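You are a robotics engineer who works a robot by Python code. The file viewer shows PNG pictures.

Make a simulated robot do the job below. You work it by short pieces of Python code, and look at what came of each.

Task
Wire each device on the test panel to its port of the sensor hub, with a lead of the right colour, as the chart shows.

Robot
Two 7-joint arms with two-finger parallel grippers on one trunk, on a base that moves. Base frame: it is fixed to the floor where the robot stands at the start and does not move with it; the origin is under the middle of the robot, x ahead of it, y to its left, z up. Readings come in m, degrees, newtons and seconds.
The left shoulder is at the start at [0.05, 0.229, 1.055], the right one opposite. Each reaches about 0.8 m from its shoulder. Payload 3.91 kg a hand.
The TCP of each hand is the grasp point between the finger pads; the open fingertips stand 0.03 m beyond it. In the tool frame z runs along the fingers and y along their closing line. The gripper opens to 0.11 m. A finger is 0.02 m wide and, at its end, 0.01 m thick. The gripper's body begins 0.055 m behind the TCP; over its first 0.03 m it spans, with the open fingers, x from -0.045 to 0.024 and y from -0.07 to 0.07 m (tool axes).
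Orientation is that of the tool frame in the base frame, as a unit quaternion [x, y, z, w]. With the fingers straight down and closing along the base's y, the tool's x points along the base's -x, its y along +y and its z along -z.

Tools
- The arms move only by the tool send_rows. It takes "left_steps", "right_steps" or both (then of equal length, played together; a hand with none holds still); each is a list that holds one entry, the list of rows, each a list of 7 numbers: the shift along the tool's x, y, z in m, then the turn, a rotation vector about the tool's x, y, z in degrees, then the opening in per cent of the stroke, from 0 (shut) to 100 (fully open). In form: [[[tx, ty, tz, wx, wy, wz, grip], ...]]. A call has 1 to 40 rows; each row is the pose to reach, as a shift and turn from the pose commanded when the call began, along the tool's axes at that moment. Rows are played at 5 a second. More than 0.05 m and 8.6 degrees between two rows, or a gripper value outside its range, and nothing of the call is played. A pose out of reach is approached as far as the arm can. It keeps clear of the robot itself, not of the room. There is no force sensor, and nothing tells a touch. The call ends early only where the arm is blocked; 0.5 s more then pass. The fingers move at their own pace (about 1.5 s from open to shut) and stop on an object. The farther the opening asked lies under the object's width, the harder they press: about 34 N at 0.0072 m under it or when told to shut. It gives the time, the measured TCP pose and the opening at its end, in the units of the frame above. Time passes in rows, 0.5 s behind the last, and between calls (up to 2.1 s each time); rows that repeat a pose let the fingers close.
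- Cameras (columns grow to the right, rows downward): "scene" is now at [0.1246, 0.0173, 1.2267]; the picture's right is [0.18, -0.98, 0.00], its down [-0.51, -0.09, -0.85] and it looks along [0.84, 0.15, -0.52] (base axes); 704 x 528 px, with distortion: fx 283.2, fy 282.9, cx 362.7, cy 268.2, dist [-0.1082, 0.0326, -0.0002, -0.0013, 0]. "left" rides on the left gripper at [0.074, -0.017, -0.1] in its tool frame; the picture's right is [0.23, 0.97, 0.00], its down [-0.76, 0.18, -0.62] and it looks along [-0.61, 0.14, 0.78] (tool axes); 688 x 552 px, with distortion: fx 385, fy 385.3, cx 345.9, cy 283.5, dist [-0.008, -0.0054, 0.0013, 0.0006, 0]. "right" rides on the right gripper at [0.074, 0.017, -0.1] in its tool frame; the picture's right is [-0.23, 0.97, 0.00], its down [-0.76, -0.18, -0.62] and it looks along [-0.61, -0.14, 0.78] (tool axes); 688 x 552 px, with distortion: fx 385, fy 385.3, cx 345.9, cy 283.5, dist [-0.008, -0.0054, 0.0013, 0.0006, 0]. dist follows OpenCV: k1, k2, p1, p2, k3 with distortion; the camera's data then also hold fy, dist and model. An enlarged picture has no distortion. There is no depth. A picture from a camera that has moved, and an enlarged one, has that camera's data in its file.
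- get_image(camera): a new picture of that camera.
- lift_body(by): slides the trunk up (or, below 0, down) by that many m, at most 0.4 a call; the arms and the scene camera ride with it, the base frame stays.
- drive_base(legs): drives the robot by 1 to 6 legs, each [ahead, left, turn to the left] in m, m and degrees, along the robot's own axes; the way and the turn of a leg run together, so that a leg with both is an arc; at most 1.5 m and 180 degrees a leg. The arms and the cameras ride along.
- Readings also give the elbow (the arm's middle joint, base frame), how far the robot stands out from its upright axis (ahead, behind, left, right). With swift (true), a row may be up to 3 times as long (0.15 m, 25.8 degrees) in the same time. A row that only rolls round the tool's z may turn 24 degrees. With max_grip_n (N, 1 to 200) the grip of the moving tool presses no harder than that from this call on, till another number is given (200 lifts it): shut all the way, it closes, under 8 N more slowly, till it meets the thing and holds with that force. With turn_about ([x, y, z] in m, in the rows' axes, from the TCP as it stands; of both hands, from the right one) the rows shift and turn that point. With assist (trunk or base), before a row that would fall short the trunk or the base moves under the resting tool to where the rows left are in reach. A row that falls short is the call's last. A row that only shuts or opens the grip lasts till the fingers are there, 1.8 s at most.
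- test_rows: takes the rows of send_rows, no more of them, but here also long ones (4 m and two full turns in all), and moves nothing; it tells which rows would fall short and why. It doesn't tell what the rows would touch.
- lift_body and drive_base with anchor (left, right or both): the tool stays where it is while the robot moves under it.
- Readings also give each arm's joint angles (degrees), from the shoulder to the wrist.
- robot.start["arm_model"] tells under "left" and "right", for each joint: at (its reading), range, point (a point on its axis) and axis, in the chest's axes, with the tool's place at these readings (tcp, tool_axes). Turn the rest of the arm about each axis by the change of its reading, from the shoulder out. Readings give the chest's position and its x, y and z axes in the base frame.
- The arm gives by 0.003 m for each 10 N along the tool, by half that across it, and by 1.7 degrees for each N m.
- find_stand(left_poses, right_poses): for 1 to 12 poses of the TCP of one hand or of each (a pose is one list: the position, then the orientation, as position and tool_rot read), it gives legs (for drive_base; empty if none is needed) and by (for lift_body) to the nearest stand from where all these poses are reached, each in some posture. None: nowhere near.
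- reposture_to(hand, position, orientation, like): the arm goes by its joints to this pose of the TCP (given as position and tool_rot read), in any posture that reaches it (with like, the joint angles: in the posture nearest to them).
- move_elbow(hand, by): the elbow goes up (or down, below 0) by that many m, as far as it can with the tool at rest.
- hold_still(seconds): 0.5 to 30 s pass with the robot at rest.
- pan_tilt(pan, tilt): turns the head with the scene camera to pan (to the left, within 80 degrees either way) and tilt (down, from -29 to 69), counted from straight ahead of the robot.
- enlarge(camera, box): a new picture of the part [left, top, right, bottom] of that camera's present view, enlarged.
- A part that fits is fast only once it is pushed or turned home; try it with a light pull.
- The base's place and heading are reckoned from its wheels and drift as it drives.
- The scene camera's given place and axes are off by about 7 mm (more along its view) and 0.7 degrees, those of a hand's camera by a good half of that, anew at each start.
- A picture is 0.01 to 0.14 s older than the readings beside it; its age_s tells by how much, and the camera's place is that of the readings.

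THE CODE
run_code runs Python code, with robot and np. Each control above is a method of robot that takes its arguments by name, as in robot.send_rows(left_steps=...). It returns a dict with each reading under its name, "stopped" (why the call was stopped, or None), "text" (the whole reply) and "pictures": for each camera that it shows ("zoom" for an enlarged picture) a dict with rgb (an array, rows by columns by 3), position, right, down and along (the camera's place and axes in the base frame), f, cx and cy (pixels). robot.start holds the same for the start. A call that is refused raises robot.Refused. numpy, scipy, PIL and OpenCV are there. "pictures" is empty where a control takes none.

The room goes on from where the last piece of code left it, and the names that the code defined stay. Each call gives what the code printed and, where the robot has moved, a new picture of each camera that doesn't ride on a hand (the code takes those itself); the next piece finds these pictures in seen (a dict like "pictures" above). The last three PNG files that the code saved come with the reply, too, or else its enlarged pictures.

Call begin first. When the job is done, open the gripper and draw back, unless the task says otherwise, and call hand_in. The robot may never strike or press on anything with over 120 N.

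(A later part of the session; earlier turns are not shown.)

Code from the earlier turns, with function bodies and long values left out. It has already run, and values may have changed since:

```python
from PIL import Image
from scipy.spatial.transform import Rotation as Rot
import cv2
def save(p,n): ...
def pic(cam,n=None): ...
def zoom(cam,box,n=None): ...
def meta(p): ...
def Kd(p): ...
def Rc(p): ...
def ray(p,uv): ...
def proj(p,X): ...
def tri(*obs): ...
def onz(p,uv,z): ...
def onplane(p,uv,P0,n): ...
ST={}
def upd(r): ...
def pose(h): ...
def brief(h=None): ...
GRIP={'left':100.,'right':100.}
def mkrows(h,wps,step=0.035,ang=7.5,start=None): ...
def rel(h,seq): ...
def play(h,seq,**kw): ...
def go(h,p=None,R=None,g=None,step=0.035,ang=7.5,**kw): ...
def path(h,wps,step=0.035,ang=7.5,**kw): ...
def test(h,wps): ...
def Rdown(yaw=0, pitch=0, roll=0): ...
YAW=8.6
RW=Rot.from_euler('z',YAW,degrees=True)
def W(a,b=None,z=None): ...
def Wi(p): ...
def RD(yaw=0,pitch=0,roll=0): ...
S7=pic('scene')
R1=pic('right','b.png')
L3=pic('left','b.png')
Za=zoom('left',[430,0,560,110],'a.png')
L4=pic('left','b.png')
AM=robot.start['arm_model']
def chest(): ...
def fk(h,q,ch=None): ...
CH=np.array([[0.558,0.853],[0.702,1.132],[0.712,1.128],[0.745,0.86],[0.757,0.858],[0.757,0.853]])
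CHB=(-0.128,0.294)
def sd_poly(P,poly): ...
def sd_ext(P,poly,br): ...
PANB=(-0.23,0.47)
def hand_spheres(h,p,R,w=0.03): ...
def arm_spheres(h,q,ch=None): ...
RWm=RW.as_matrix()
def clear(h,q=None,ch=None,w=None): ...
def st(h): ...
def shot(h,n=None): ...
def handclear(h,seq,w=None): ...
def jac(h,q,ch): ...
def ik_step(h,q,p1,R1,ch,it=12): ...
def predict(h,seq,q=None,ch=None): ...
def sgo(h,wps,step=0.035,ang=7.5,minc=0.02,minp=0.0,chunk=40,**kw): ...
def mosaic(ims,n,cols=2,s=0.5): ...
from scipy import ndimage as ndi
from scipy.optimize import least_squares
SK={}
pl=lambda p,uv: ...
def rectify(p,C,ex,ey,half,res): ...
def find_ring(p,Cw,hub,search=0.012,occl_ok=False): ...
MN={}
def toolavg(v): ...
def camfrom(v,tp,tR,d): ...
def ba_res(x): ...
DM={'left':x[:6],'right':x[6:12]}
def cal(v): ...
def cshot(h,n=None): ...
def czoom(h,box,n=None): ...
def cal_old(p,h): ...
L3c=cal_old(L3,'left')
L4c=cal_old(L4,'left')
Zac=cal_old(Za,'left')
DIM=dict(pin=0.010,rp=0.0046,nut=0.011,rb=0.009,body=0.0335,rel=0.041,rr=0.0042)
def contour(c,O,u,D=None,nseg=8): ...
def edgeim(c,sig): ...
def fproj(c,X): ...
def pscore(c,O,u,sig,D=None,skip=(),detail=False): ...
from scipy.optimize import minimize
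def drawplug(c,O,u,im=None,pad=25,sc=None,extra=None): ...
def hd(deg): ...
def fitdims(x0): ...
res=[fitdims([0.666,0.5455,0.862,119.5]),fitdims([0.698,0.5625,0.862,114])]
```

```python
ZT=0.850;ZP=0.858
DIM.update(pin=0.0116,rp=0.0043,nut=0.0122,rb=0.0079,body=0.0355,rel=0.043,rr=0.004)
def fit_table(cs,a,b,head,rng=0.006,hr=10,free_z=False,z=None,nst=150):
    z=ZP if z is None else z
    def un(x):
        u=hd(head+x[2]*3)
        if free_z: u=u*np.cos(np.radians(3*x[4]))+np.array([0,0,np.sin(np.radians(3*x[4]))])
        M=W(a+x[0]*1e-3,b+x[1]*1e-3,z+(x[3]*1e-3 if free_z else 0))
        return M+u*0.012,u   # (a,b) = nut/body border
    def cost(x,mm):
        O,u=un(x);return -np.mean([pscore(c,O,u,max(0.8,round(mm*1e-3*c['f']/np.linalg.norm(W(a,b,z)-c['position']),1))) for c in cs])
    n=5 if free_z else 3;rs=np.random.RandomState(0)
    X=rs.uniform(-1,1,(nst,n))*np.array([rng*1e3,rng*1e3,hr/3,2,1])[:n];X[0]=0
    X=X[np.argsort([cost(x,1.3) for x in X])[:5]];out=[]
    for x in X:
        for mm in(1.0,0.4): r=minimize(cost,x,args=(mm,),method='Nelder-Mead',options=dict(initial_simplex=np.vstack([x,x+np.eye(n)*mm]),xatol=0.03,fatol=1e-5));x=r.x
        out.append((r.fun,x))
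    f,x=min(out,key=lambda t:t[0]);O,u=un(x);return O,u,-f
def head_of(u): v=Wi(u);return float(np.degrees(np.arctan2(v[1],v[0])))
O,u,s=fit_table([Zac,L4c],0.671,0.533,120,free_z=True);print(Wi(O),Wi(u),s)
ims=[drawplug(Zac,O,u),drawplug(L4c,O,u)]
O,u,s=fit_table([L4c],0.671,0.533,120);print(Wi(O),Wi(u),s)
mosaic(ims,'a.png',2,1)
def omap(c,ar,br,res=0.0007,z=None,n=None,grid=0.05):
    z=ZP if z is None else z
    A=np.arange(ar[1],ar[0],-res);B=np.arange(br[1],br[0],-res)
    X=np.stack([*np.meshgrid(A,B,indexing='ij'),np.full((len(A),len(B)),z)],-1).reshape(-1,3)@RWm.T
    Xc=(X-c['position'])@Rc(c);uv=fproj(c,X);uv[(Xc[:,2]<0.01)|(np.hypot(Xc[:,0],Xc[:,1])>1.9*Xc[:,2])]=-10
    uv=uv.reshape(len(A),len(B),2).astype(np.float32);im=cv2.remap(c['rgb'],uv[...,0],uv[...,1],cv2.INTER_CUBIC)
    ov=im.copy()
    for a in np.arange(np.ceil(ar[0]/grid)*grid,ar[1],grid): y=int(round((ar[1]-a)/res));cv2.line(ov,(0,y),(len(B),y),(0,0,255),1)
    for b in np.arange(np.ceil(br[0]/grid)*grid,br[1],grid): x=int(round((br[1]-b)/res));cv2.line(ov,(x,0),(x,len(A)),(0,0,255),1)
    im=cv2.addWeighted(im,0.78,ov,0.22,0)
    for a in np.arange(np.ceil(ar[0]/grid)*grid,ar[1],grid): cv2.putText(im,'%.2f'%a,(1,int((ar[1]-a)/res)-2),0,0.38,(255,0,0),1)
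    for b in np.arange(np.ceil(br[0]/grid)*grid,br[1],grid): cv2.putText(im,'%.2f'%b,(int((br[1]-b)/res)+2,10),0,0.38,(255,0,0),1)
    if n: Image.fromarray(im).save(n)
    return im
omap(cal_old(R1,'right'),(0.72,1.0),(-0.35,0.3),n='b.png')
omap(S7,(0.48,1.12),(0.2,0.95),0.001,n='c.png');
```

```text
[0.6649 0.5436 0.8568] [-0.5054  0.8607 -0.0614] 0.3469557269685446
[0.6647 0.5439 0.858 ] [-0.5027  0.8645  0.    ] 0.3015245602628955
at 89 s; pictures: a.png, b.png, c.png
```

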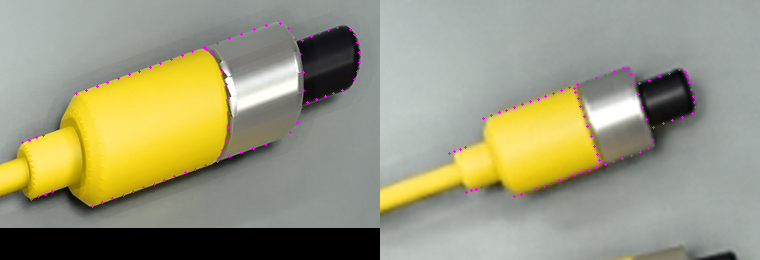

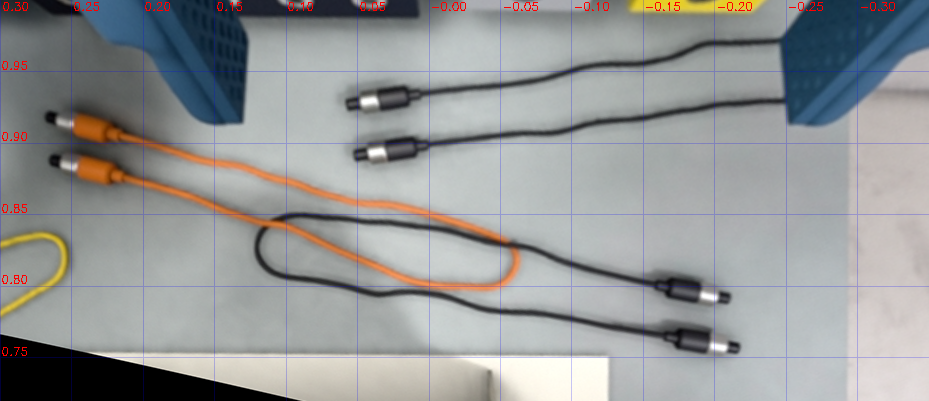

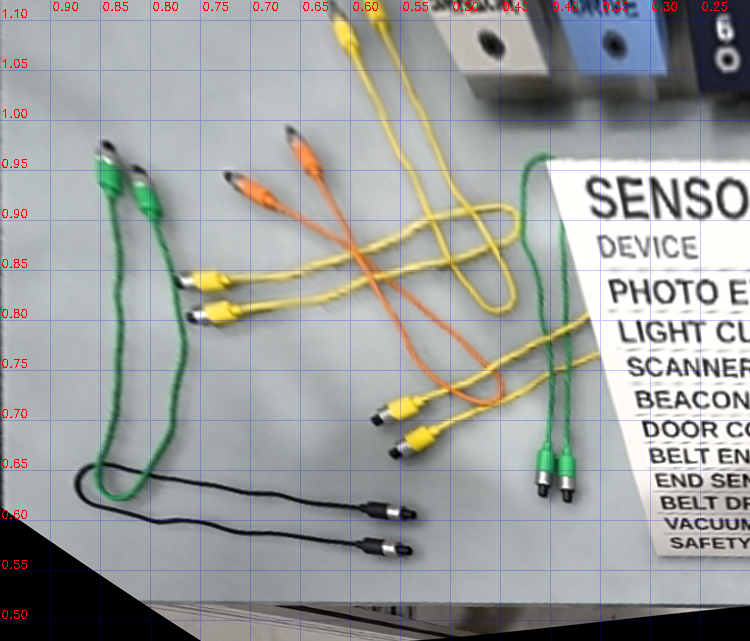

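```python
GZ=0.024   # grasp point beyond TCP along fingers
def tcp_for(G,R,gz=None): return np.array(G)-R.apply([0,0,GZ if gz is None else gz])
def mkchest(a,b,yaw=0,z=1.275): return W(a,b,z),Rot.from_euler('z',YAW+yaw,degrees=True).as_matrix()
def manifold(h,p,R,ch,q0=None):
    Rm=R.as_matrix();rg=np.array(AM[h]['range']);q=None
    for seed in ([q0] if q0 is not None else [])+[[100,40,-105,70,100,-70,q7] for q7 in(0,90,-90)]:
        qq,e=ik_step(h,seed,p,Rm,ch,40)
        if e<1e-3: q=qq;break
    if q is None: return []
    out=[q]
    for sg in(1,-1):
        qq=q.copy();prev=None
        for i in range(25):
            _,_,J,_p=jac(h,qq,ch);nv=np.linalg.svd(J)[2][-1]
            nv=nv*np.sign(nv@prev) if prev is not None else nv*sg*np.sign(nv[2])
            prev=nv;q2=qq+nv*9
            if (q2<rg[:,0]).any() or (q2>rg[:,1]).any():break
            qq,e=ik_step(h,q2,p,Rm,ch,4)
            if e>1e-3:break
            out.append(qq) if sg>0 else out.insert(0,qq)
    return out
def armc(h,q,ch):
    P,r,_,_2=arm_spheres(h,q,ch);return float((sd_ext(P@RWm,CH,CHB)-r).min())
def best(h,p,R,ch):
    m=manifold(h,p,R,ch)
    if not m: return None
    c=[armc(h,q,ch) for q in m];i=int(np.argmax(c));j=int(np.argmin([abs(q[2]+108) for q in m]))
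    return round(c[i],3),round(c[j],3),np.round(m[i]).astype(int).tolist()
print(Wi(ST['chest position']))
T={'p8pre':(W(0.92,0.124,0.926),RD(0,25)),'p8':(W(0.951,0.124,0.926),RD(0,25)),'p10pre':(W(0.92,0.034,0.926),RD(0,25)),'VAC':(W(0.92,-0.06,0.936),RD(0,25)),'A':(W(0.895,0.022,ZP),RD(98,25)),'O1':(W(0.88,0.232,ZP),RD(75,25))}
for cb in [(0.288,0.148,0),(0.33,0.148,0),(0.33,0.05,0),(0.33,-0.05,0),(0.33,-0.1,15)]:
    ch=mkchest(*cb);print(cb)
    for k,(G,R) in T.items(): print('   ',k,'R',best('right',tcp_for(G,R),R,ch),'L',best('left',tcp_for(G,R),R,ch))
```

```text
[0.2873 0.1482 1.2855]
(0.288, 0.148, 0)
    p8pre R (0.03, 0.0, [97, -7, -146, 57, 106, -36, 65]) L (0.023, 0.001, [94, -14, -144, 48, 109, -40, 63])
    p8 R (0.03, 0.001, [92, -10, -147, 43, 116, -39, 52]) L (0.013, -0.004, [86, -17, -145, 29, 119, -45, 48])
    p10pre R (0.034, 0.003, [99, 8, -143, 68, 95, -33, 66]) L None
    VAC R (0.041, 0.012, [103, 19, -146, 73, 96, -29, 57]) L None
    A R (-0.048, -0.048, [68, 2, -82, 8, 107, -72, -101]) L None
    O1 R (-0.047, -0.057, [75, -16, -141, 19, 156, -46, -58]) L (-0.052, -0.055, [59, -23, 3, 14, -40, -80, 103])
(0.33, 0.148, 0)
    p8pre R (0.048, 0.015, [103, -6, -147, 72, 95, -34, 81]) L (0.043, 0.013, [100, -13, -146, 64, 101, -37, 78])
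    p8 R (0.056, 0.014, [98, -6, -145, 61, 102, -36, 70]) L (0.047, 0.019, [95, -13, -144, 53, 106, -40, 67])
    p10pre R (0.049, 0.015, [104, 10, -145, 81, 83, -33, 81]) L (0.019, -0.001, [88, -23, -136, 40, 100, -49, 70])
    VAC R (0.05, 0.018, [106, 24, -145, 86, 80, -31, 72]) L None
    A R (0.012, -0.018, [85, 15, -139, 48, 158, -49, -97]) L None
    O1 R (0.002, -0.036, [86, -10, -145, 48, 154, -30, -48]) L (0.0, -0.032, [85, -11, -144, 47, 106, -66, 134])
(0.33, 0.05, 0)
    p8pre R (0.034, 0.007, [97, -20, -146, 53, 108, -41, 74]) L (0.049, 0.016, [102, 4, -143, 78, 85, -35, 82])
    p8 R (0.032, 0.007, [90, -21, -143, 39, 110, -45, 62]) L (0.061, 0.016, [101, 1, -146, 68, 98, -33, 71])
    p10pre R (0.047, 0.014, [102, -7, -146, 71, 96, -34, 81]) L (0.044, 0.013, [101, -11, -146, 65, 100, -36, 79])
    VAC R (0.054, 0.03, [105, 9, -145, 82, 84, -33, 81]) L (0.029, 0.009, [91, -22, -136, 43, 100, -49, 71])
    A R (0.011, 0.0, [83, 2, -141, 42, 161, -48, -89]) L None
    O1 R None L (0.016, -0.027, [90, 4, -143, 62, 97, -60, 135])
(0.33, -0.05, 0)
    p8pre R None L (0.045, 0.006, [103, 20, -143, 84, 78, -33, 76])
    p8 R None L (0.059, 0.018, [102, 16, -145, 75, 90, -30, 66])
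    p10pre R (0.032, 0.006, [95, -21, -146, 50, 109, -42, 73]) L (0.049, 0.016, [103, 6, -144, 79, 85, -34, 82])
    VAC R (0.053, 0.034, [104, -7, -146, 71, 98, -35, 80]) L (0.051, 0.021, [103, -10, -146, 68, 100, -36, 79])
    A R (-0.023, -0.024, [67, -14, -90, 14, 106, -63, -80]) L None
    O1 R None L (0.016, -0.031, [91, 17, -144, 68, 90, -56, 131])
(0.33, -0.1, 15)
    p8pre R (0.008, -0.003, [82, -22, -130, 26, 95, -57, 71]) L (0.027, -0.003, [99, 4, -143, 66, 103, -29, 48])
    p8 R None L (0.034, -0.0, [96, -1, -146, 53, 120, -30, 33])
    p10pre R (0.051, 0.034, [99, -8, -144, 62, 98, -44, 89]) L (0.03, -0.004, [99, -9, -146, 62, 107, -30, 56])
    VAC R (0.066, 0.056, [105, 7, -143, 82, 83, -41, 97]) L (0.029, 0.005, [96, -21, -142, 52, 109, -38, 58])
    A R (0.059, 0.059, [74, 11, -108, 48, 115, -48, -58]) L None
    O1 R None L (-0.02, -0.045, [84, 0, -144, 43, 101, -56, 110])
at 89 s; pictures: none, as the robot has not moved
```

```python
sgo('left',[(W(0.82,0.43,1.22),RD(-60,10)),(W(0.70,0.35,1.30),RD(0,10))])
sgo('right',[(W(0.82,-0.25,1.24),RD(60,10)),(W(0.68,-0.20,1.28),RD(0,0))])
sgo('left',[(W(0.72,0.15,1.33),RD(-90,20),0)]);st('left')
upd(robot.pan_tilt(pan=0,tilt=5))
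Zs=zoom('scene',[220,110,500,380],'a.png')
sgo('right',[(W(0.60,-0.30,1.15),RD(60,10)),(W(0.54,-0.30,1.03),RD(100,35))]);st('right')
Rs=cshot('right','b.png')
```

```text
left W [0.7206 0.1487 1.3294] z [-0.003 -0.338 -0.941] y [ 1.     0.    -0.003] w 0.0 q [105.6, 19.1, -69.4, 86.0, 110.3, -97.1, -15.5] {'arm_chart': 0.242, 'hand_chart': 0.17, 'panel': 0.266, 'table': 0.376}
right W [ 0.5371 -0.2992  1.0306] z [-0.098  0.568 -0.817] y [-0.985 -0.172 -0.001] w 0.1098 q [119.2, 111.6, -127.5, 104.5, 111.5, -91.3, -104.2] {'arm_chart': 0.282, 'hand_chart': 0.148, 'panel': 0.367, 'table': 0.155}
at 104 s; pictures: scene, a.png, b.png
```

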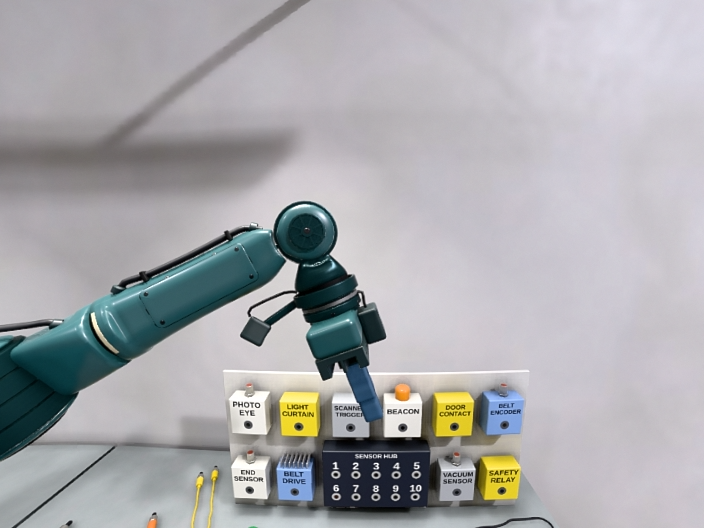

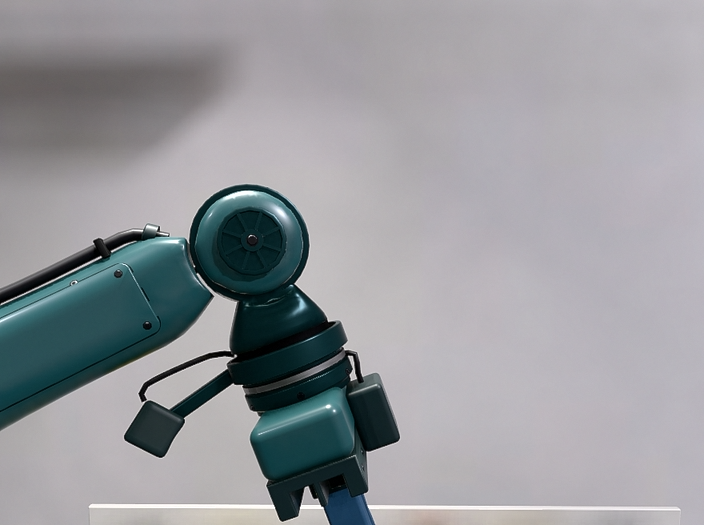

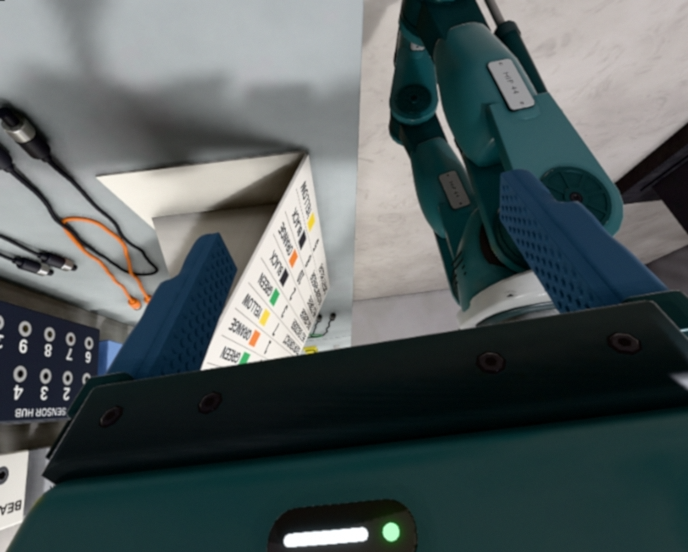

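```python
for uv,b in [((458,320),0.148),((430,220),0.148),((437,50),0.04),((445,140),0.04),((390,130),0.26),((410,160),0.26)]: print(Wi(onplane(Rs,uv,W(0,b,0),W(0,1,0))))
Ss=pic('scene');p,R=pose('left');M=R.as_matrix()
im,_=rectify(Ss,p+M@np.array([0,0,-0.09]),-M[:,0],M[:,2],0.15,0.0004)
for k in range(-15,16):
    if k%2==0:
        x=int(375+k*25);cv2.line(im,(x,0),(x,750),(255,255,0),1);cv2.putText(im,'%d'%(-k*10),(x+2,12),0,0.4,(255,0,0),1)
    if k%2:
        y=int(375+k*25);cv2.line(im,(0,y),(750,y),(255,255,0),1);cv2.putText(im,'%d'%(k*10-90),(2,y-2),0,0.4,(255,0,0),1)
Image.fromarray(im).save('a.png')
```

```text
[0.3708 0.148  0.9787]
[0.3807 0.148  0.8105]
[0.3451 0.04   0.5763]
[0.3667 0.04   0.74  ]
[0.3918 0.26   0.5419]
[0.3631 0.26   0.6202]
at 104 s; pictures: a.png
```

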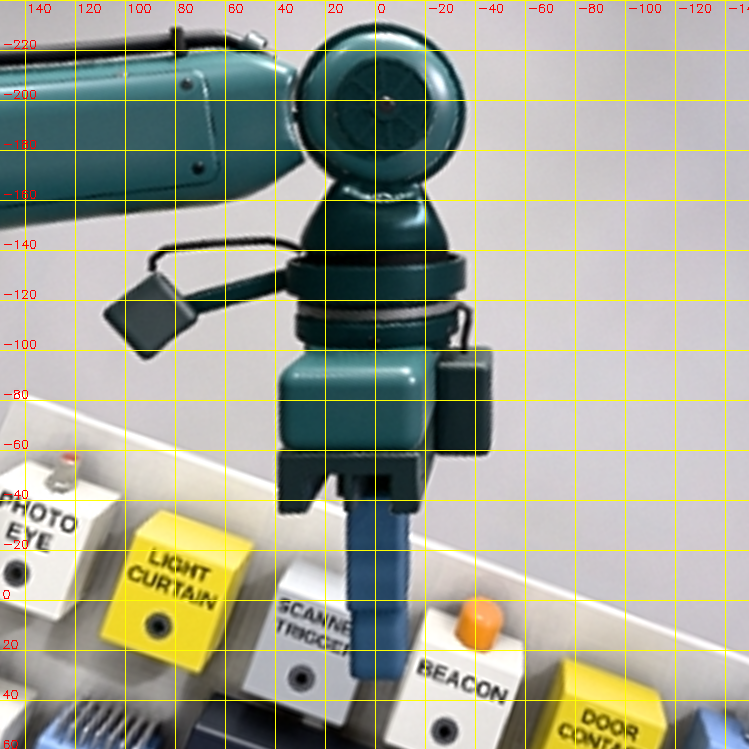

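```python
def hand_spheres(h,p,R,w=0.03):
    s=1 if h=='right' else -1
    L=[]
    for y in(-0.046,-0.023,0,0.023,0.046):
        for x in(-0.012,0.012):
            for z in(-0.052,-0.07,-0.09): L.append((x,y,z,0.014))
    for y in(-0.02,0,0.02):
        for z in(-0.067,-0.092): L.append((-0.034,y,z,0.012))
    L+=[(0,0,-0.125,0.039),(0,0,-0.155,0.03),(0,0,-0.19,0.038),(0,0.02,-0.19,0.034),(0,-0.02,-0.19,0.034),(0.083,0.019*s,-0.111,0.021),(0.055,0.01*s,-0.13,0.014)]
    for sy in(-1,1):
        for x in(-0.005,0.005): L+=[(x,sy*(w/2+0.005),0.025,0.005),(x,sy*(w/2+0.005),0.012,0.006)]
        L+=[(0,sy*(w/2+0.008),-0.005,0.012),(0,sy*(w/2+0.009),-0.025,0.013),(0,sy*(w/2+0.009),-0.045,0.014)]
    L=np.array(L);return p+L[:,:3]@R.T,L[:,3]
def arm_spheres(h,q,ch=None):
    p,R,pts,_=fk(h,q,ch)
    t=np.linspace(0,1,13)[:,None]
    P=np.vstack([pts[1]+(pts[3]-pts[1])*t,pts[3]+(pts[5]-pts[3])*t])
    r=np.r_[np.full(13,0.06),[0.06,0.058,0.054,0.05,0.047,0.045,0.044,0.043,0.042,0.04,0.038,0.036,0.036]]
    return P,r,p,R
PAN=np.array([[0.971,0.85],[0.971,1.18],[1.0,1.23],[1.1,1.23],[1.1,0.85]])
TH=20
sgo('right',[(W(0.62,-0.28,1.22),RD(40,10)),(W(0.66,-0.22,1.28),RD(0,10))])
sgo('left',[(W(0.66,0.42,1.30),RD(0,10),100)])
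upd(robot.pan_tilt(pan=0,tilt=40))
T={'p8pre':(W(0.92,0.124,0.926),RD(0,TH)),'p8':(W(0.951,0.124,0.926),RD(0,TH)),'VAC':(W(0.92,-0.06,0.936),RD(0,TH)),'A':(W(0.895,0.022,ZP),RD(98,TH)),'O1':(W(0.88,0.232,ZP),RD(75,TH))}
for cb in [(0.36,0.148,0),(0.36,0.05,0),(0.36,-0.03,0),(0.36,0.05,15),(0.36,0.25,0)]:
    ch=mkchest(*cb,z=1.28);print(cb)
    for k,(G,R) in T.items(): print('   ',k,'R',best('right',tcp_for(G,R),R,ch),'L',best('left',tcp_for(G,R),R,ch))
```

```text
(0.36, 0.148, 0)
    p8pre R (0.072, 0.04, [104, -5, -147, 76, 101, -34, 78]) L (0.068, 0.039, [102, -12, -146, 68, 107, -37, 76])
    p8 R (0.083, 0.037, [101, -6, -146, 66, 107, -37, 68]) L (0.076, 0.035, [98, -12, -145, 58, 112, -40, 66])
    VAC R (0.069, 0.041, [105, 28, -141, 90, 82, -36, 68]) L None
    A R (0.048, 0.009, [91, 15, -145, 62, 153, -40, -88]) L None
    O1 R (0.032, -0.009, [88, -11, -144, 56, 140, -29, -34]) L (0.038, 0.005, [91, -8, -147, 61, 109, -57, 139])
(0.36, 0.05, 0)
    p8pre R (0.061, 0.033, [99, -20, -146, 58, 114, -41, 72]) L (0.072, 0.041, [104, 5, -144, 82, 91, -35, 79])
    p8 R (0.062, 0.021, [93, -20, -144, 46, 116, -45, 63]) L (0.084, 0.04, [101, 4, -142, 72, 98, -37, 69])
    VAC R (0.078, 0.05, [107, 9, -146, 86, 91, -34, 78]) L (0.057, 0.033, [94, -21, -136, 49, 106, -50, 71])
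    A R (0.048, 0.028, [89, 2, -145, 56, 156, -39, -80]) L None
    O1 R (-0.043, -0.043, [65, -23, -95, 23, 87, -53, -31]) L (0.044, 0.0, [93, 8, -145, 72, 97, -55, 140])
(0.36, -0.03, 0)
    p8pre R None L (0.069, 0.03, [104, 18, -143, 87, 84, -35, 75])
    p8 R None L (0.085, 0.042, [103, 14, -145, 78, 95, -33, 65])
    VAC R (0.078, 0.06, [106, -4, -147, 77, 102, -34, 78]) L (0.073, 0.046, [103, -13, -146, 68, 109, -38, 75])
    A R (0.036, 0.03, [85, -10, -146, 44, 159, -43, -75]) L (0.008, -0.024, [80, -15, -141, 33, 115, -73, 144])
    O1 R None L (0.039, -0.012, [93, 20, -144, 77, 90, -53, 135])
(0.36, 0.05, 15)
    p8pre R (0.085, 0.061, [103, 2, -143, 79, 93, -41, 93]) L (0.051, 0.016, [99, -16, -144, 61, 112, -36, 57])
    p8 R (0.1, 0.056, [101, 2, -143, 71, 98, -42, 84]) L (0.052, 0.015, [94, -18, -145, 48, 120, -40, 46])
    VAC R (0.088, 0.067, [108, 35, -144, 101, 71, -42, 91]) L None
    A R (0.088, 0.069, [94, 25, -145, 77, 142, -28, -68]) L None
    O1 R (0.053, 0.007, [90, -7, -146, 58, 136, -26, -18]) L (0.004, -0.031, [86, -13, -144, 49, 106, -59, 123])
(0.36, 0.25, 0)
    p8pre R (0.073, 0.03, [106, 11, -147, 86, 89, -33, 78]) L (0.041, 0.021, [88, -23, -131, 42, 100, -54, 69])
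    p8 R (0.085, 0.041, [102, 11, -144, 77, 96, -34, 67]) L None
    VAC R (0.061, 0.026, [107, 40, -146, 88, 89, -32, 50]) L None
    A R (0.037, -0.005, [90, 27, -144, 61, 152, -45, -99]) L None
    O1 R (0.044, -0.012, [93, 4, -144, 70, 137, -24, -39]) L (-0.001, -0.015, [79, -22, -140, 35, 108, -70, 133])
at 113 s; pictures: scene
```

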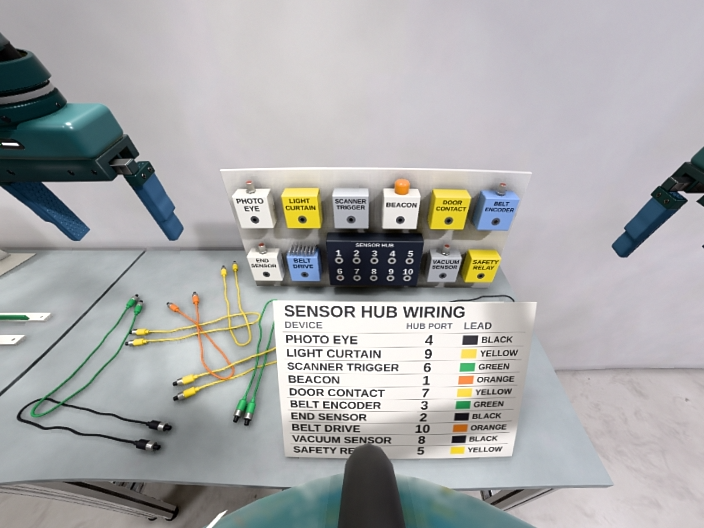

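```python
def basepose():
    x,y,t=ST['robot x, y, heading'];w=Wi([x,y,0]);return w[0],w[1],t-YAW
def leg_to(a,b,yaw,cur=None):
    a0,b0,y0=basepose() if cur is None else cur;dt=np.radians(yaw-y0)
    d=Rot.from_euler('z',-np.radians(y0)-dt/2).apply([a-a0,b-b0,0])
    if abs(dt)>1e-4: d=d*(dt/2)/np.sin(dt/2)
    return [float(d[0]),float(d[1]),float(yaw-y0)]
def stand(a,b,yaw,**kw):
    a0,b0,y0=basepose()
    if np.hypot(a-a0,b-b0)>0.06 or abs(yaw-y0)>8:
        r=upd(robot.drive_base(legs=[leg_to(a-0.025,b,yaw)],**kw))
        if r['stopped']: print('!!',r['stopped']);return False
    r=upd(robot.drive_base(legs=[leg_to(a,b,yaw)],**kw))
    if r['stopped']: print('!!',r['stopped'])
    print('stand',np.round(basepose(),3));return not r['stopped']
for cb in [(0.345,0.07,20),(0.345,0.12,20),(0.345,0.0,20)]:
    ch=mkchest(*cb,z=1.28);print(cb)
    for k,(G,R) in T.items(): print('   ',k,'R',best('right',tcp_for(G,R),R,ch))
stand(0.345,0.07,20)
st('left');st('right')
upd(robot.pan_tilt(pan=-15,tilt=38))
```

```text
(0.345, 0.07, 20)
    p8pre R (0.087, 0.051, [105, 11, -145, 85, 88, -41, 96])
    p8 R (0.104, 0.059, [102, 12, -144, 77, 93, -41, 87])
    VAC R (0.084, 0.063, [109, 47, -144, 104, 68, -44, 87])
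    A R (0.088, 0.065, [95, 34, -147, 80, 141, -28, -71])
    O1 R (0.063, 0.017, [91, 4, -143, 66, 126, -24, -12])
(0.345, 0.12, 20)
    p8pre R (0.089, 0.053, [107, 19, -147, 92, 81, -39, 98])
    p8 R (0.107, 0.062, [104, 19, -145, 84, 87, -39, 89])
    VAC R (0.075, 0.052, [110, 57, -144, 105, 66, -45, 79])
    A R (0.079, 0.051, [94, 44, -143, 81, 135, -31, -73])
    O1 R (0.071, 0.025, [94, 11, -145, 75, 121, -20, -10])
(0.345, 0.0, 20)
    p8pre R (0.081, 0.051, [102, 0, -145, 71, 100, -42, 90])
    p8 R (0.095, 0.047, [99, -1, -145, 63, 106, -43, 81])
    VAC R (0.09, 0.072, [107, 35, -142, 99, 72, -45, 94])
    A R (0.091, 0.078, [94, 24, -145, 75, 143, -28, -65])
    O1 R (0.038, -0.001, [86, -9, -146, 47, 141, -30, -20])
!! stopped in leg 1: the robot was blocked (the scanner: something stands in the base's way); the commanded pose is now the measured one
left W [0.5923 0.4455 1.299 ] z [ 0.168  0.052 -0.984] y [-0.289  0.957  0.001] w 0.1097 q [113.1, 62.9, -76.4, 116.1, 107.3, -109.5, 56.3] {'arm_chart': 0.371, 'hand_chart': 0.188, 'panel': 0.36, 'table': 0.376}
right W [ 0.7797 -0.165   1.2778] z [ 0.164  0.048 -0.985] y [-0.297  0.955 -0.003] w 0.1098 q [127.0, 77.8, -95.8, 113.6, 103.6, -106.6, 37.6] {'arm_chart': 0.23, 'hand_chart': 0.129, 'panel': 0.174, 'table': 0.376}
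at 120 s; pictures: scene
```

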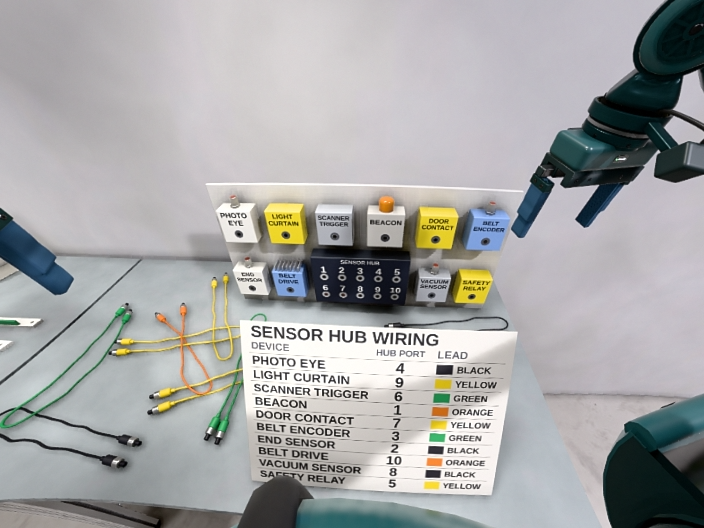

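```python
print(basepose(),Wi(ST['chest position']),ST['stands out'])
Sx=pic('scene')
print(Wi(onz(Sx,(494,494),0.862)),Wi(onz(Sx,(248,489),0.862)))
upd(robot.pan_tilt(pan=-50,tilt=42));pic('scene','a.png');upd(robot.pan_tilt(pan=-15,tilt=38))
```

```text
(np.float64(0.3146816293700634), np.float64(0.07518937516033801), 17.299999999999997) [0.3158 0.0747 1.2858] [0.409, 0.295, 0.562, 0.59]
[ 0.5611 -0.1336  0.862 ] [0.5516 0.2917 0.862 ]
at 122 s; pictures: scene, a.png
```

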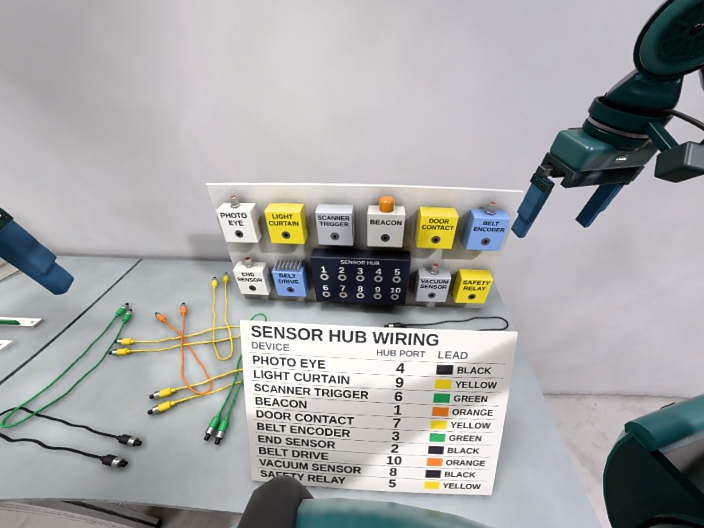

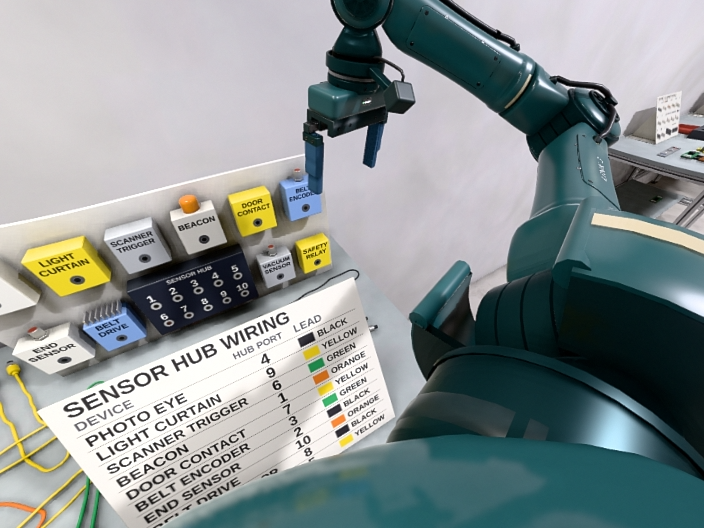

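```python
ch=chest()
for k,(G,R) in T.items(): print('   ',k,'R',best('right',tcp_for(G,R),R,ch))
def register(h,c=None,only=None,verbose=True):
    """shift/turn of the panel in W from one hand picture"""
    c=cshot(h) if c is None else c
    ob=[(k,find_ring(c,sock(k),k.isdigit(),0.012)) for k in (only or SK) if k not in USED]
    ob=[(k,o[0]) for k,o in ob if o]
    if len(ob)<2: print('register: too few',[k for k,_ in ob]);return None
    P=np.array([SK[k] for k,_ in ob]);U=np.array([u for _,u in ob]);x0=REG.copy()
    def res(x): return np.r_[((fproj(c,xf(P,x)@RWm.T)-U)/0.15).ravel(),(x-x0)/np.array([0.004,0.004,0.001,0.006])]
    f=least_squares(res,x0,loss='soft_l1',x_scale=0.001)
    if verbose: print('reg',[k for k,_ in ob],f.x[:3]*1000,'yaw %.2f'%np.degrees(f.x[3]),'rms %.2f'%(0.15*np.sqrt(np.mean(f.fun[:-4]**2))))
    return f.x
REG=np.zeros(4);USED={}
PC=np.array([0.972,0.124,0.])
def xf(P,x): return Rot.from_euler('z',x[3]).apply(P-PC)+PC+x[:3]
def sock(k): return xf(SK[k],REG)
def pyaw(): return -0.42+np.degrees(REG[3])
sgo('right',[(W(0.88,0.02,1.22),RD(10,10)),(W(0.89,0.05,1.10),RD(10,12))]);st('right')
c=cshot('right','a.png');x=register('right',c)
if x is not None: REG=x
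```

```text
p8pre R (0.076, 0.053, [101, 8, -144, 74, 95, -40, 85])
    p8 R (0.088, 0.049, [98, 8, -143, 65, 101, -41, 75])
    VAC R (0.076, 0.056, [106, 41, -143, 94, 75, -41, 79])
    A R (0.064, 0.037, [91, 29, -143, 67, 148, -35, -79])
    O1 R (0.036, -0.006, [87, -1, -146, 52, 143, -29, -29])
right W [0.8931 0.0493 1.1015] z [ 0.203  0.034 -0.979] y [-0.174  0.985 -0.001] w 0.1098 q [101.7, 38.7, -106.2, 91.0, 88.6, -75.1, 60.1] {'arm_chart': 0.145, 'hand_chart': 0.078, 'panel': 0.043, 'table': 0.22}
reg ['3', '4', '5', '6', '7', 'VAC', 'RELAY'] [ 0.6277 -5.0424 -0.4777] yaw -0.39 rms 0.06
at 125 s; pictures: scene, a.png
```

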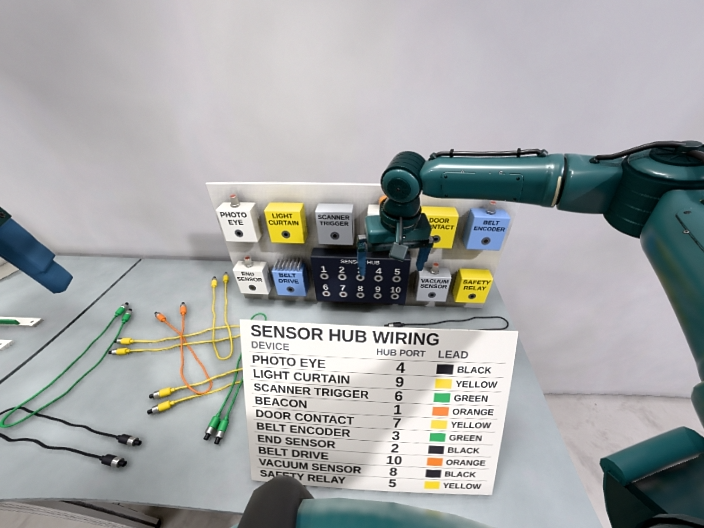

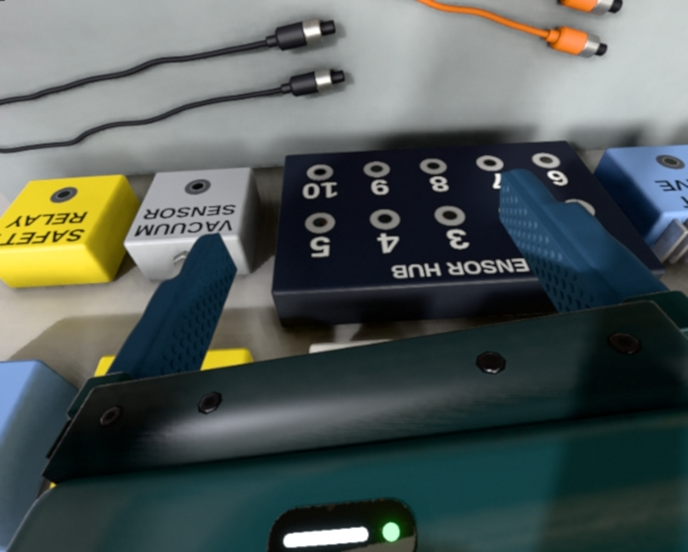

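```python
# work frame tied to the panel: sockets at a=AF, panel normal = +a
_R=Rot.from_euler('z',0.42,degrees=True)
FR=dict(R=RW*Rot.from_euler('z',REG[3])*_R.inv())
FR['t']=RW.apply(PC+np.r_[REG[:2],0])-FR['R'].apply(PC)
for k in SK: SK[k]=_R.apply(SK[k]-PC)+PC
print({k:round(v[0],4) for k,v in SK.items()})
AF=0.9725
for k in SK: SK[k][0]=AF
def _v(a,b,z): return np.array(a if b is None else [a,b,z],float)
def W(a,b=None,z=None): return FR['R'].apply(_v(a,b,z))+FR['t']
def V(a,b=None,z=None): return FR['R'].apply(_v(a,b,z))
def Wi(p): return FR['R'].inv().apply(np.array(p,float)-FR['t'])
def Vi(p): return FR['R'].inv().apply(np.array(p,float))
def fyaw(): return FR['R'].as_euler('zyx',degrees=True)[0]
def RD(yaw=0,pitch=0,roll=0): return Rdown(fyaw()+yaw,pitch,roll)
def hd(deg): return V(np.cos(np.radians(deg)),np.sin(np.radians(deg)),0)
def head_of(u): v=Vi(u);return float(np.degrees(np.arctan2(v[1],v[0])))
def mkchest(a,b,yaw=0,z=1.28): return W(a,b,z),Rot.from_euler('z',fyaw()+yaw,degrees=True).as_matrix()
def basepose():
    x,y,t=ST['robot x, y, heading'];w=Wi([x,y,0]);return float(w[0]),float(w[1]),float(t-fyaw())
def armc(h,q,ch):
    P,r,_,_2=arm_spheres(h,q,ch);return float((sd_ext(Wi(P),CH,CHB)-r).min())
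def plugs_sd(H,skip=None):
    d=np.full(len(H),9.)
    for k in USED:
        if k==skip: continue
        s=SK[k];x=np.clip(H[:,0],AF-0.04,AF);d=np.minimum(d,np.linalg.norm(H-np.c_[x,np.full(len(H),s[1]),np.full(len(H),s[2])],axis=1)-0.008)
    return d
def handclear(h,seq,w=None,skip=None):
    best=dict(chart=9,panel=9,table=9,plugs=9)
    for p,R,g in seq:
        ww=w if w is not None else max(0.11*g/100,0.016 if g==0 else 0)
        H,hr=hand_spheres(h,p,R.as_matrix(),ww);H=Wi(H)
        for k,v in(('chart',sd_ext(H,CH,CHB)),('panel',sd_ext(H,PAN,PANB)),('table',H[:,2]-ZT),('plugs',plugs_sd(H,skip))): best[k]=min(best[k],(v-hr).min())
    return {k:round(float(v),3) for k,v in best.items()}
def clear(h):
    c=handclear(h,[(*pose(h),0)],w=ST[h+'_width']);c['arm_chart']=round(armc(h,ST[h+'_joint angles'],chest()),3);return c
def predict(h,seq,q=None,ch=None):
    ch=chest() if ch is None else ch;q=ST[h+'_joint angles'] if q is None else q;m=9;em=0
    for p,R,g in seq:
        q,e=ik_step(h,q,p,R.as_matrix(),ch);em=max(em,e);m=min(m,armc(h,q,ch))
    return round(float(m),3),round(float(em),4),np.round(q).astype(int).tolist()
def st(h):
    p,R=pose(h);M=(FR['R'].inv()*R).as_matrix()
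    print(h,Wi(p),'hd %.1f'%np.degrees(np.arctan2(-M[0,1],M[1,1])),'tilt %.1f'%np.degrees(np.arccos(-M[2,2])),'w',ST[h+'_width'],np.round(ST[h+'_joint angles']).astype(int).tolist(),clear(h))
def sgo(h,wps,step=0.035,ang=7.5,minc=0.015,minp=0.003,chunk=40,skip=None,**kw):
    seq=mkrows(h,wps,step,ang);c=handclear(h,seq,skip=skip);a=predict(h,seq)
    if c['chart']<minc or c['panel']<minp or a[0]<minc or c['table']<-0.003 or c['plugs']<0.001 or a[1]>0.004:
        print('REFUSED by my check',c,a);return False
    for i in range(0,len(seq),chunk):
        if not play(h,seq[i:i+chunk],**kw): st(h);return False
        if i+chunk<len(seq) and predict(h,seq[i+chunk:])[0]<minc-0.003: print('arm would come near chart',predict(h,seq[i+chunk:]));st(h);return False
    return True
def find_ring(p,Cw,hub,search=0.012,occl_ok=False):
    C=W(Cw);ex,ey=V(0,-1,0),V(0,0,-1);res=0.00025
    Xc=(C-p['position'])@Rc(p)
    if Xc[2]<0.03 or np.hypot(Xc[0],Xc[1])>1.3*Xc[2]: return None
    u=proj(p,C);H_,W_=p['rgb'].shape[:2]
    if not(8<u[0]<W_-8 and 8<u[1]<H_-8): return None
    im,uv=rectify(p,C,ex,ey,0.014+search,res);g=im.astype(np.float32).max(2)
    n=int(0.0128/res);rr=np.hypot(*np.mgrid[-n:n+1,-n:n+1])*res
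    T=np.where(rr<0.005,0.05,np.where(rr<0.0104,1.0,0.15)) if hub else np.where(rr<0.005,0.05,np.where(rr<0.0104,0.4,1.0))
    T=cv2.GaussianBlur(T.astype(np.float32),(0,0),2.5)
    m=cv2.matchTemplate(g,T,cv2.TM_CCOEFF_NORMED);_,sc,_,loc=cv2.minMaxLoc(m)
    if sc<(0.5 if occl_ok else 0.72): return None
    c=np.array(loc,float)+n;gs=cv2.GaussianBlur(g,(0,0),1.2)
    th=np.linspace(0,2*np.pi,72,endpoint=False);rs=np.arange(0.0082,0.0126,0.00005)/res
    for it in range(2):
        xs=c[0]+np.cos(th)[:,None]*rs;ys=c[1]+np.sin(th)[:,None]*rs
        pr=ndi.map_coordinates(gs,[ys,xs],order=1);d=np.gradient(ndi.gaussian_filter1d(pr,3,axis=1),axis=1)*(-1 if hub else 1)
        k=d.argmax(1);P=np.c_[xs[np.arange(72),k],ys[np.arange(72),k]]
        f=least_squares(lambda x:np.linalg.norm(P-x[:2],axis=1)-x[2],[*c,0.0104/res],loss='cauchy',f_scale=0.8);c=f.x[:2]
    inl=(np.abs(f.fun)<1.8).mean()
    if inl<(0.5 if occl_ok else 0.75) or abs(f.x[2]*res-0.0103)>0.0012: return None
    N=(g.shape[0]-1)/2;X=C+(c[0]-N)*res*ex+(c[1]-N)*res*ey
    return proj(p,X),f.x[2]*res,sc,inl
def register(h,c=None,apply=True,search=0.012,prior=(0.006,0.006,0.0012,0.008),verbose=True,about=None):
    c=cshot(h) if c is None else c
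    ob=[(k,find_ring(c,SK[k],k.isdigit(),search)) for k in SK if k not in USED]
    ob=[(k,o[0]) for k,o in ob if o]
    if len(ob)<(2 if apply else 1): print('register: too few',[k for k,_ in ob]);return None
    P=np.array([SK[k] for k,_ in ob]);U=np.array([u for _,u in ob]);pc=P.mean(0) if about is None else SK[about]
    T=lambda x:Rot.from_euler('z',x[3]).apply(P-pc)+pc+x[:3]
    f=least_squares(lambda x:np.r_[((fproj(c,W(T(x)))-U)/0.15).ravel(),x/np.array(prior)],np.zeros(4),loss='soft_l1',x_scale=0.001);x=f.x
    if verbose: print('reg',[k for k,_ in ob],(x[:3]*1000).round(1),'yaw %.2f'%np.degrees(x[3]),'rms %.2f'%(0.15*np.sqrt(np.mean(f.fun[:-4]**2))))
    if apply:
        p0=W(pc+np.r_[x[:2],0]);FR['R']=FR['R']*Rot.from_euler('z',x[3]);FR['t']=p0-FR['R'].apply(pc)
    return x
def omap(c,ar,br,res=0.0007,z=None,n=None,grid=0.05):
    z=ZP if z is None else z
    A=np.arange(ar[1],ar[0],-res);B=np.arange(br[1],br[0],-res)
    X=W(np.stack([*np.meshgrid(A,B,indexing='ij'),np.full((len(A),len(B)),z)],-1).reshape(-1,3))
    Xc=(X-c['position'])@Rc(c);uv=fproj(c,X);uv[(Xc[:,2]<0.01)|(np.hypot(Xc[:,0],Xc[:,1])>1.9*Xc[:,2])]=-10
    uv=uv.reshape(len(A),len(B),2).astype(np.float32);im=cv2.remap(c['rgb'],uv[...,0],uv[...,1],cv2.INTER_CUBIC)
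    ov=im.copy()
    for a in np.arange(np.ceil(ar[0]/grid)*grid,ar[1],grid): y=int(round((ar[1]-a)/res));cv2.line(ov,(0,y),(len(B),y),(0,0,255),1)
    for b in np.arange(np.ceil(br[0]/grid)*grid,br[1],grid): x=int(round((br[1]-b)/res));cv2.line(ov,(x,0),(x,len(A)),(0,0,255),1)
    im=cv2.addWeighted(im,0.78,ov,0.22,0)
    for a in np.arange(np.ceil(ar[0]/grid)*grid,ar[1],grid): cv2.putText(im,'%.2f'%a,(1,int((ar[1]-a)/res)-2),0,0.38,(255,0,0),1)
    for b in np.arange(np.ceil(br[0]/grid)*grid,br[1],grid): cv2.putText(im,'%.2f'%b,(int((br[1]-b)/res)+2,10),0,0.38,(255,0,0),1)
    if n: Image.fromarray(im).save(n)
    return im
def fit_px(c,tip,rear,cs=None,z=None,**kw):
    """plug from two clicked pixels: pin tip and rear end of the body"""
    z=ZP if z is None else z
    t=onz(c,tip,z);r=onz(c,rear,z);u=(t-r)/np.linalg.norm(t-r);m=Wi((t+r)/2)
    O,u,s=fit_table(cs or [c],m[0],m[1],head_of(u),z=z,**kw);print('plug face',Wi(O),'head %.1f'%head_of(u),'score %.3f'%s);return O,u
register('right',c)
A_=fit_px(c,(335,27),(277,39));B_=fit_px(c,(345,76),(291,86))
mosaic([drawplug(c,*A_),drawplug(c,*B_)],'a.png',2,1)
```

```text
{'1': np.float64(0.9725), '2': np.float64(0.9724), '3': np.float64(0.9724), '4': np.float64(0.9724), '5': np.float64(0.9724), '6': np.float64(0.9724), '7': np.float64(0.9724), '8': np.float64(0.9725), '9': np.float64(0.9724), '10': np.float64(0.9724), 'VAC': np.float64(0.9724), 'BEACON': np.float64(0.9725), 'SCAN': np.float64(0.9724), 'DRIVE': np.float64(0.9725), 'END': np.float64(0.9725), 'CURT': np.float64(0.9729), 'EYE': np.float64(0.973), 'RELAY': np.float64(0.9725), 'DOOR': np.float64(0.9726), 'ENC': np.float64(0.9726)}
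reg ['3', '4', '5', '6', '7', '8', '9', '10', 'VAC', 'DRIVE', 'RELAY'] [-0.1 -0.  -0.4] yaw 0.00 rms 0.08
plug face [0.894  0.0418 0.858 ] head 99.1 score 0.300
plug face [0.9295 0.0475 0.858 ] head 98.8 score 0.308
at 125 s; pictures: a.png
```

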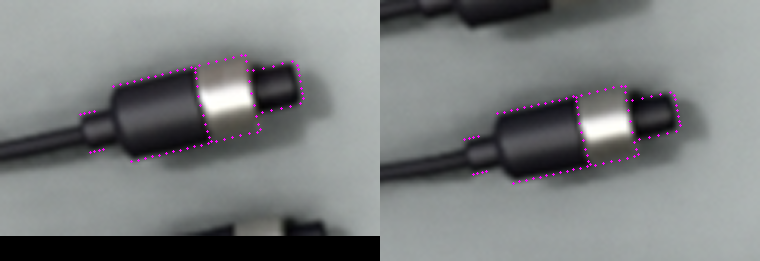

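```python
GZ=0.026;GB=0.022
def grasp_pose(O,u,th=None,dh=0,gb=None):
    R=RD(head_of(u)+dh,TH if th is None else th);G=O-u*(GB if gb is None else gb);G=np.r_[G[:2],ZP]
    return tcp_for(G,R),R
pg,Rg=grasp_pose(*A_);UP=np.array([0,0,1.])
print(handclear('right',[(pg,Rg,26)]),best('right',pg,Rg,chest()))
sgo('right',[(W(0.88,0.02,1.10),RD(50,15),26),(pg+UP*0.16,Rg)]);st('right')
r=upd(robot.move_elbow(hand='right',by=0.06));st('right')
print(predict('right',mkrows('right',[(pg,Rg)])))
sgo('right',[(pg+UP*0.07,Rg)]);st('right')
print(predict('right',mkrows('right',[(pg,Rg)])))
c=cshot('right','a.png')
```

```text
{'chart': 0.104, 'panel': 0.006, 'table': 0.002, 'plugs': 8.961} (0.067, 0.041, [91, 30, -143, 68, 147, -35, -79])
right [0.8973 0.0114 1.0427] hd 99.3 tilt 20.2 w 0.0281 [88, 49, -99, 83, 106, -67, -52] {'chart': 0.122, 'panel': 0.007, 'table': 0.163, 'plugs': 8.961, 'arm_chart': 0.114}
right [0.8973 0.0118 1.0426] hd 99.0 tilt 20.0 w 0.0281 [106, 44, -128, 83, 125, -54, -59] {'chart': 0.122, 'panel': 0.008, 'table': 0.162, 'plugs': 8.961, 'arm_chart': 0.14}
(0.054, 0.0, [83, 36, -126, 67, 126, -42, -69])
right [0.9002 0.0105 0.9537] hd 99.2 tilt 20.0 w 0.0281 [92, 42, -123, 76, 121, -48, -62] {'chart': 0.114, 'panel': 0.005, 'table': 0.073, 'plugs': 8.961, 'arm_chart': 0.088}
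(0.052, 0.0, [82, 37, -122, 67, 122, -43, -68])
at 130 s; pictures: scene, a.png
```

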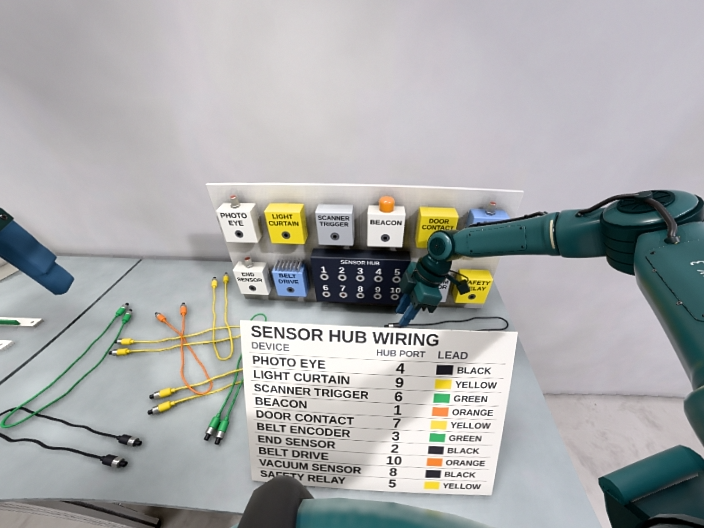

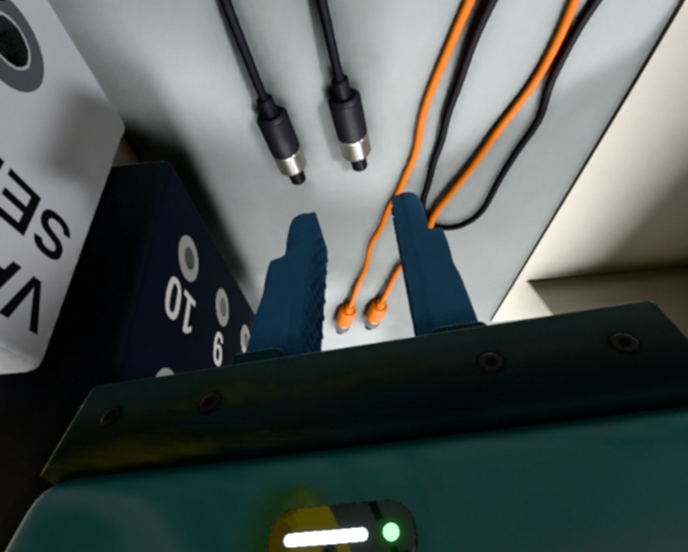

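```python
def refit(c,O,u,rng=0.004,**kw):
    m=Wi(O-u*0.012);O2,u2,s=fit_table([c],m[0],m[1],head_of(u),rng=rng,**kw);print('refit',Wi(O2),'head %.1f'%head_of(u2),'score %.3f'%s,'moved',(Vi(O2-O)*1000).round(1));return O2,u2
A2=refit(c,*A_)
pg,Rg=grasp_pose(*A2);pg=pg+V(-0.002,0,0)
sgo('right',[(pg+UP*0.02,Rg)],step=0.02);sgo('right',[(pg,Rg)],step=0.007);st('right');print(Vi(pose('right')[0]-pg)*1000)
c1=cshot('right','a.png')
def grip(h,g,n=1,**kw):
    r=upd(robot.send_rows(**{h+'_steps':[[[0,0,0,0,0,0,g]]*n]},**kw));GRIP[h]=g;return ST[h+'_width']
print(grip('right',0,2));PG=pose('right')
c2=cshot('right')
sgo('right',[(pg+UP*0.04+V(-0.015,0,0),Rg)],step=0.012);st('right')
c3=czoom('right',[250,130,450,350],'b.png')
```

```text
refit [0.8932 0.0413 0.858 ] head 99.2 score 0.350 moved [-0.8 -0.5  0. ]
right [0.8953 0.0104 0.8833] hd 99.1 tilt 20.0 w 0.0281 [83, 38, -124, 69, 123, -42, -67] {'chart': 0.1, 'panel': 0.01, 'table': 0.003, 'plugs': 8.961, 'arm_chart': 0.053}
[-0.7946 -0.4028  0.868 ]
0.015
right [0.8812 0.009  0.9229] hd 99.0 tilt 20.1 w 0.015 [88, 42, -123, 78, 118, -44, -60] {'chart': 0.092, 'panel': 0.023, 'table': 0.043, 'plugs': 8.961, 'arm_chart': 0.068}
at 134 s; pictures: scene, a.png, b.png
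```

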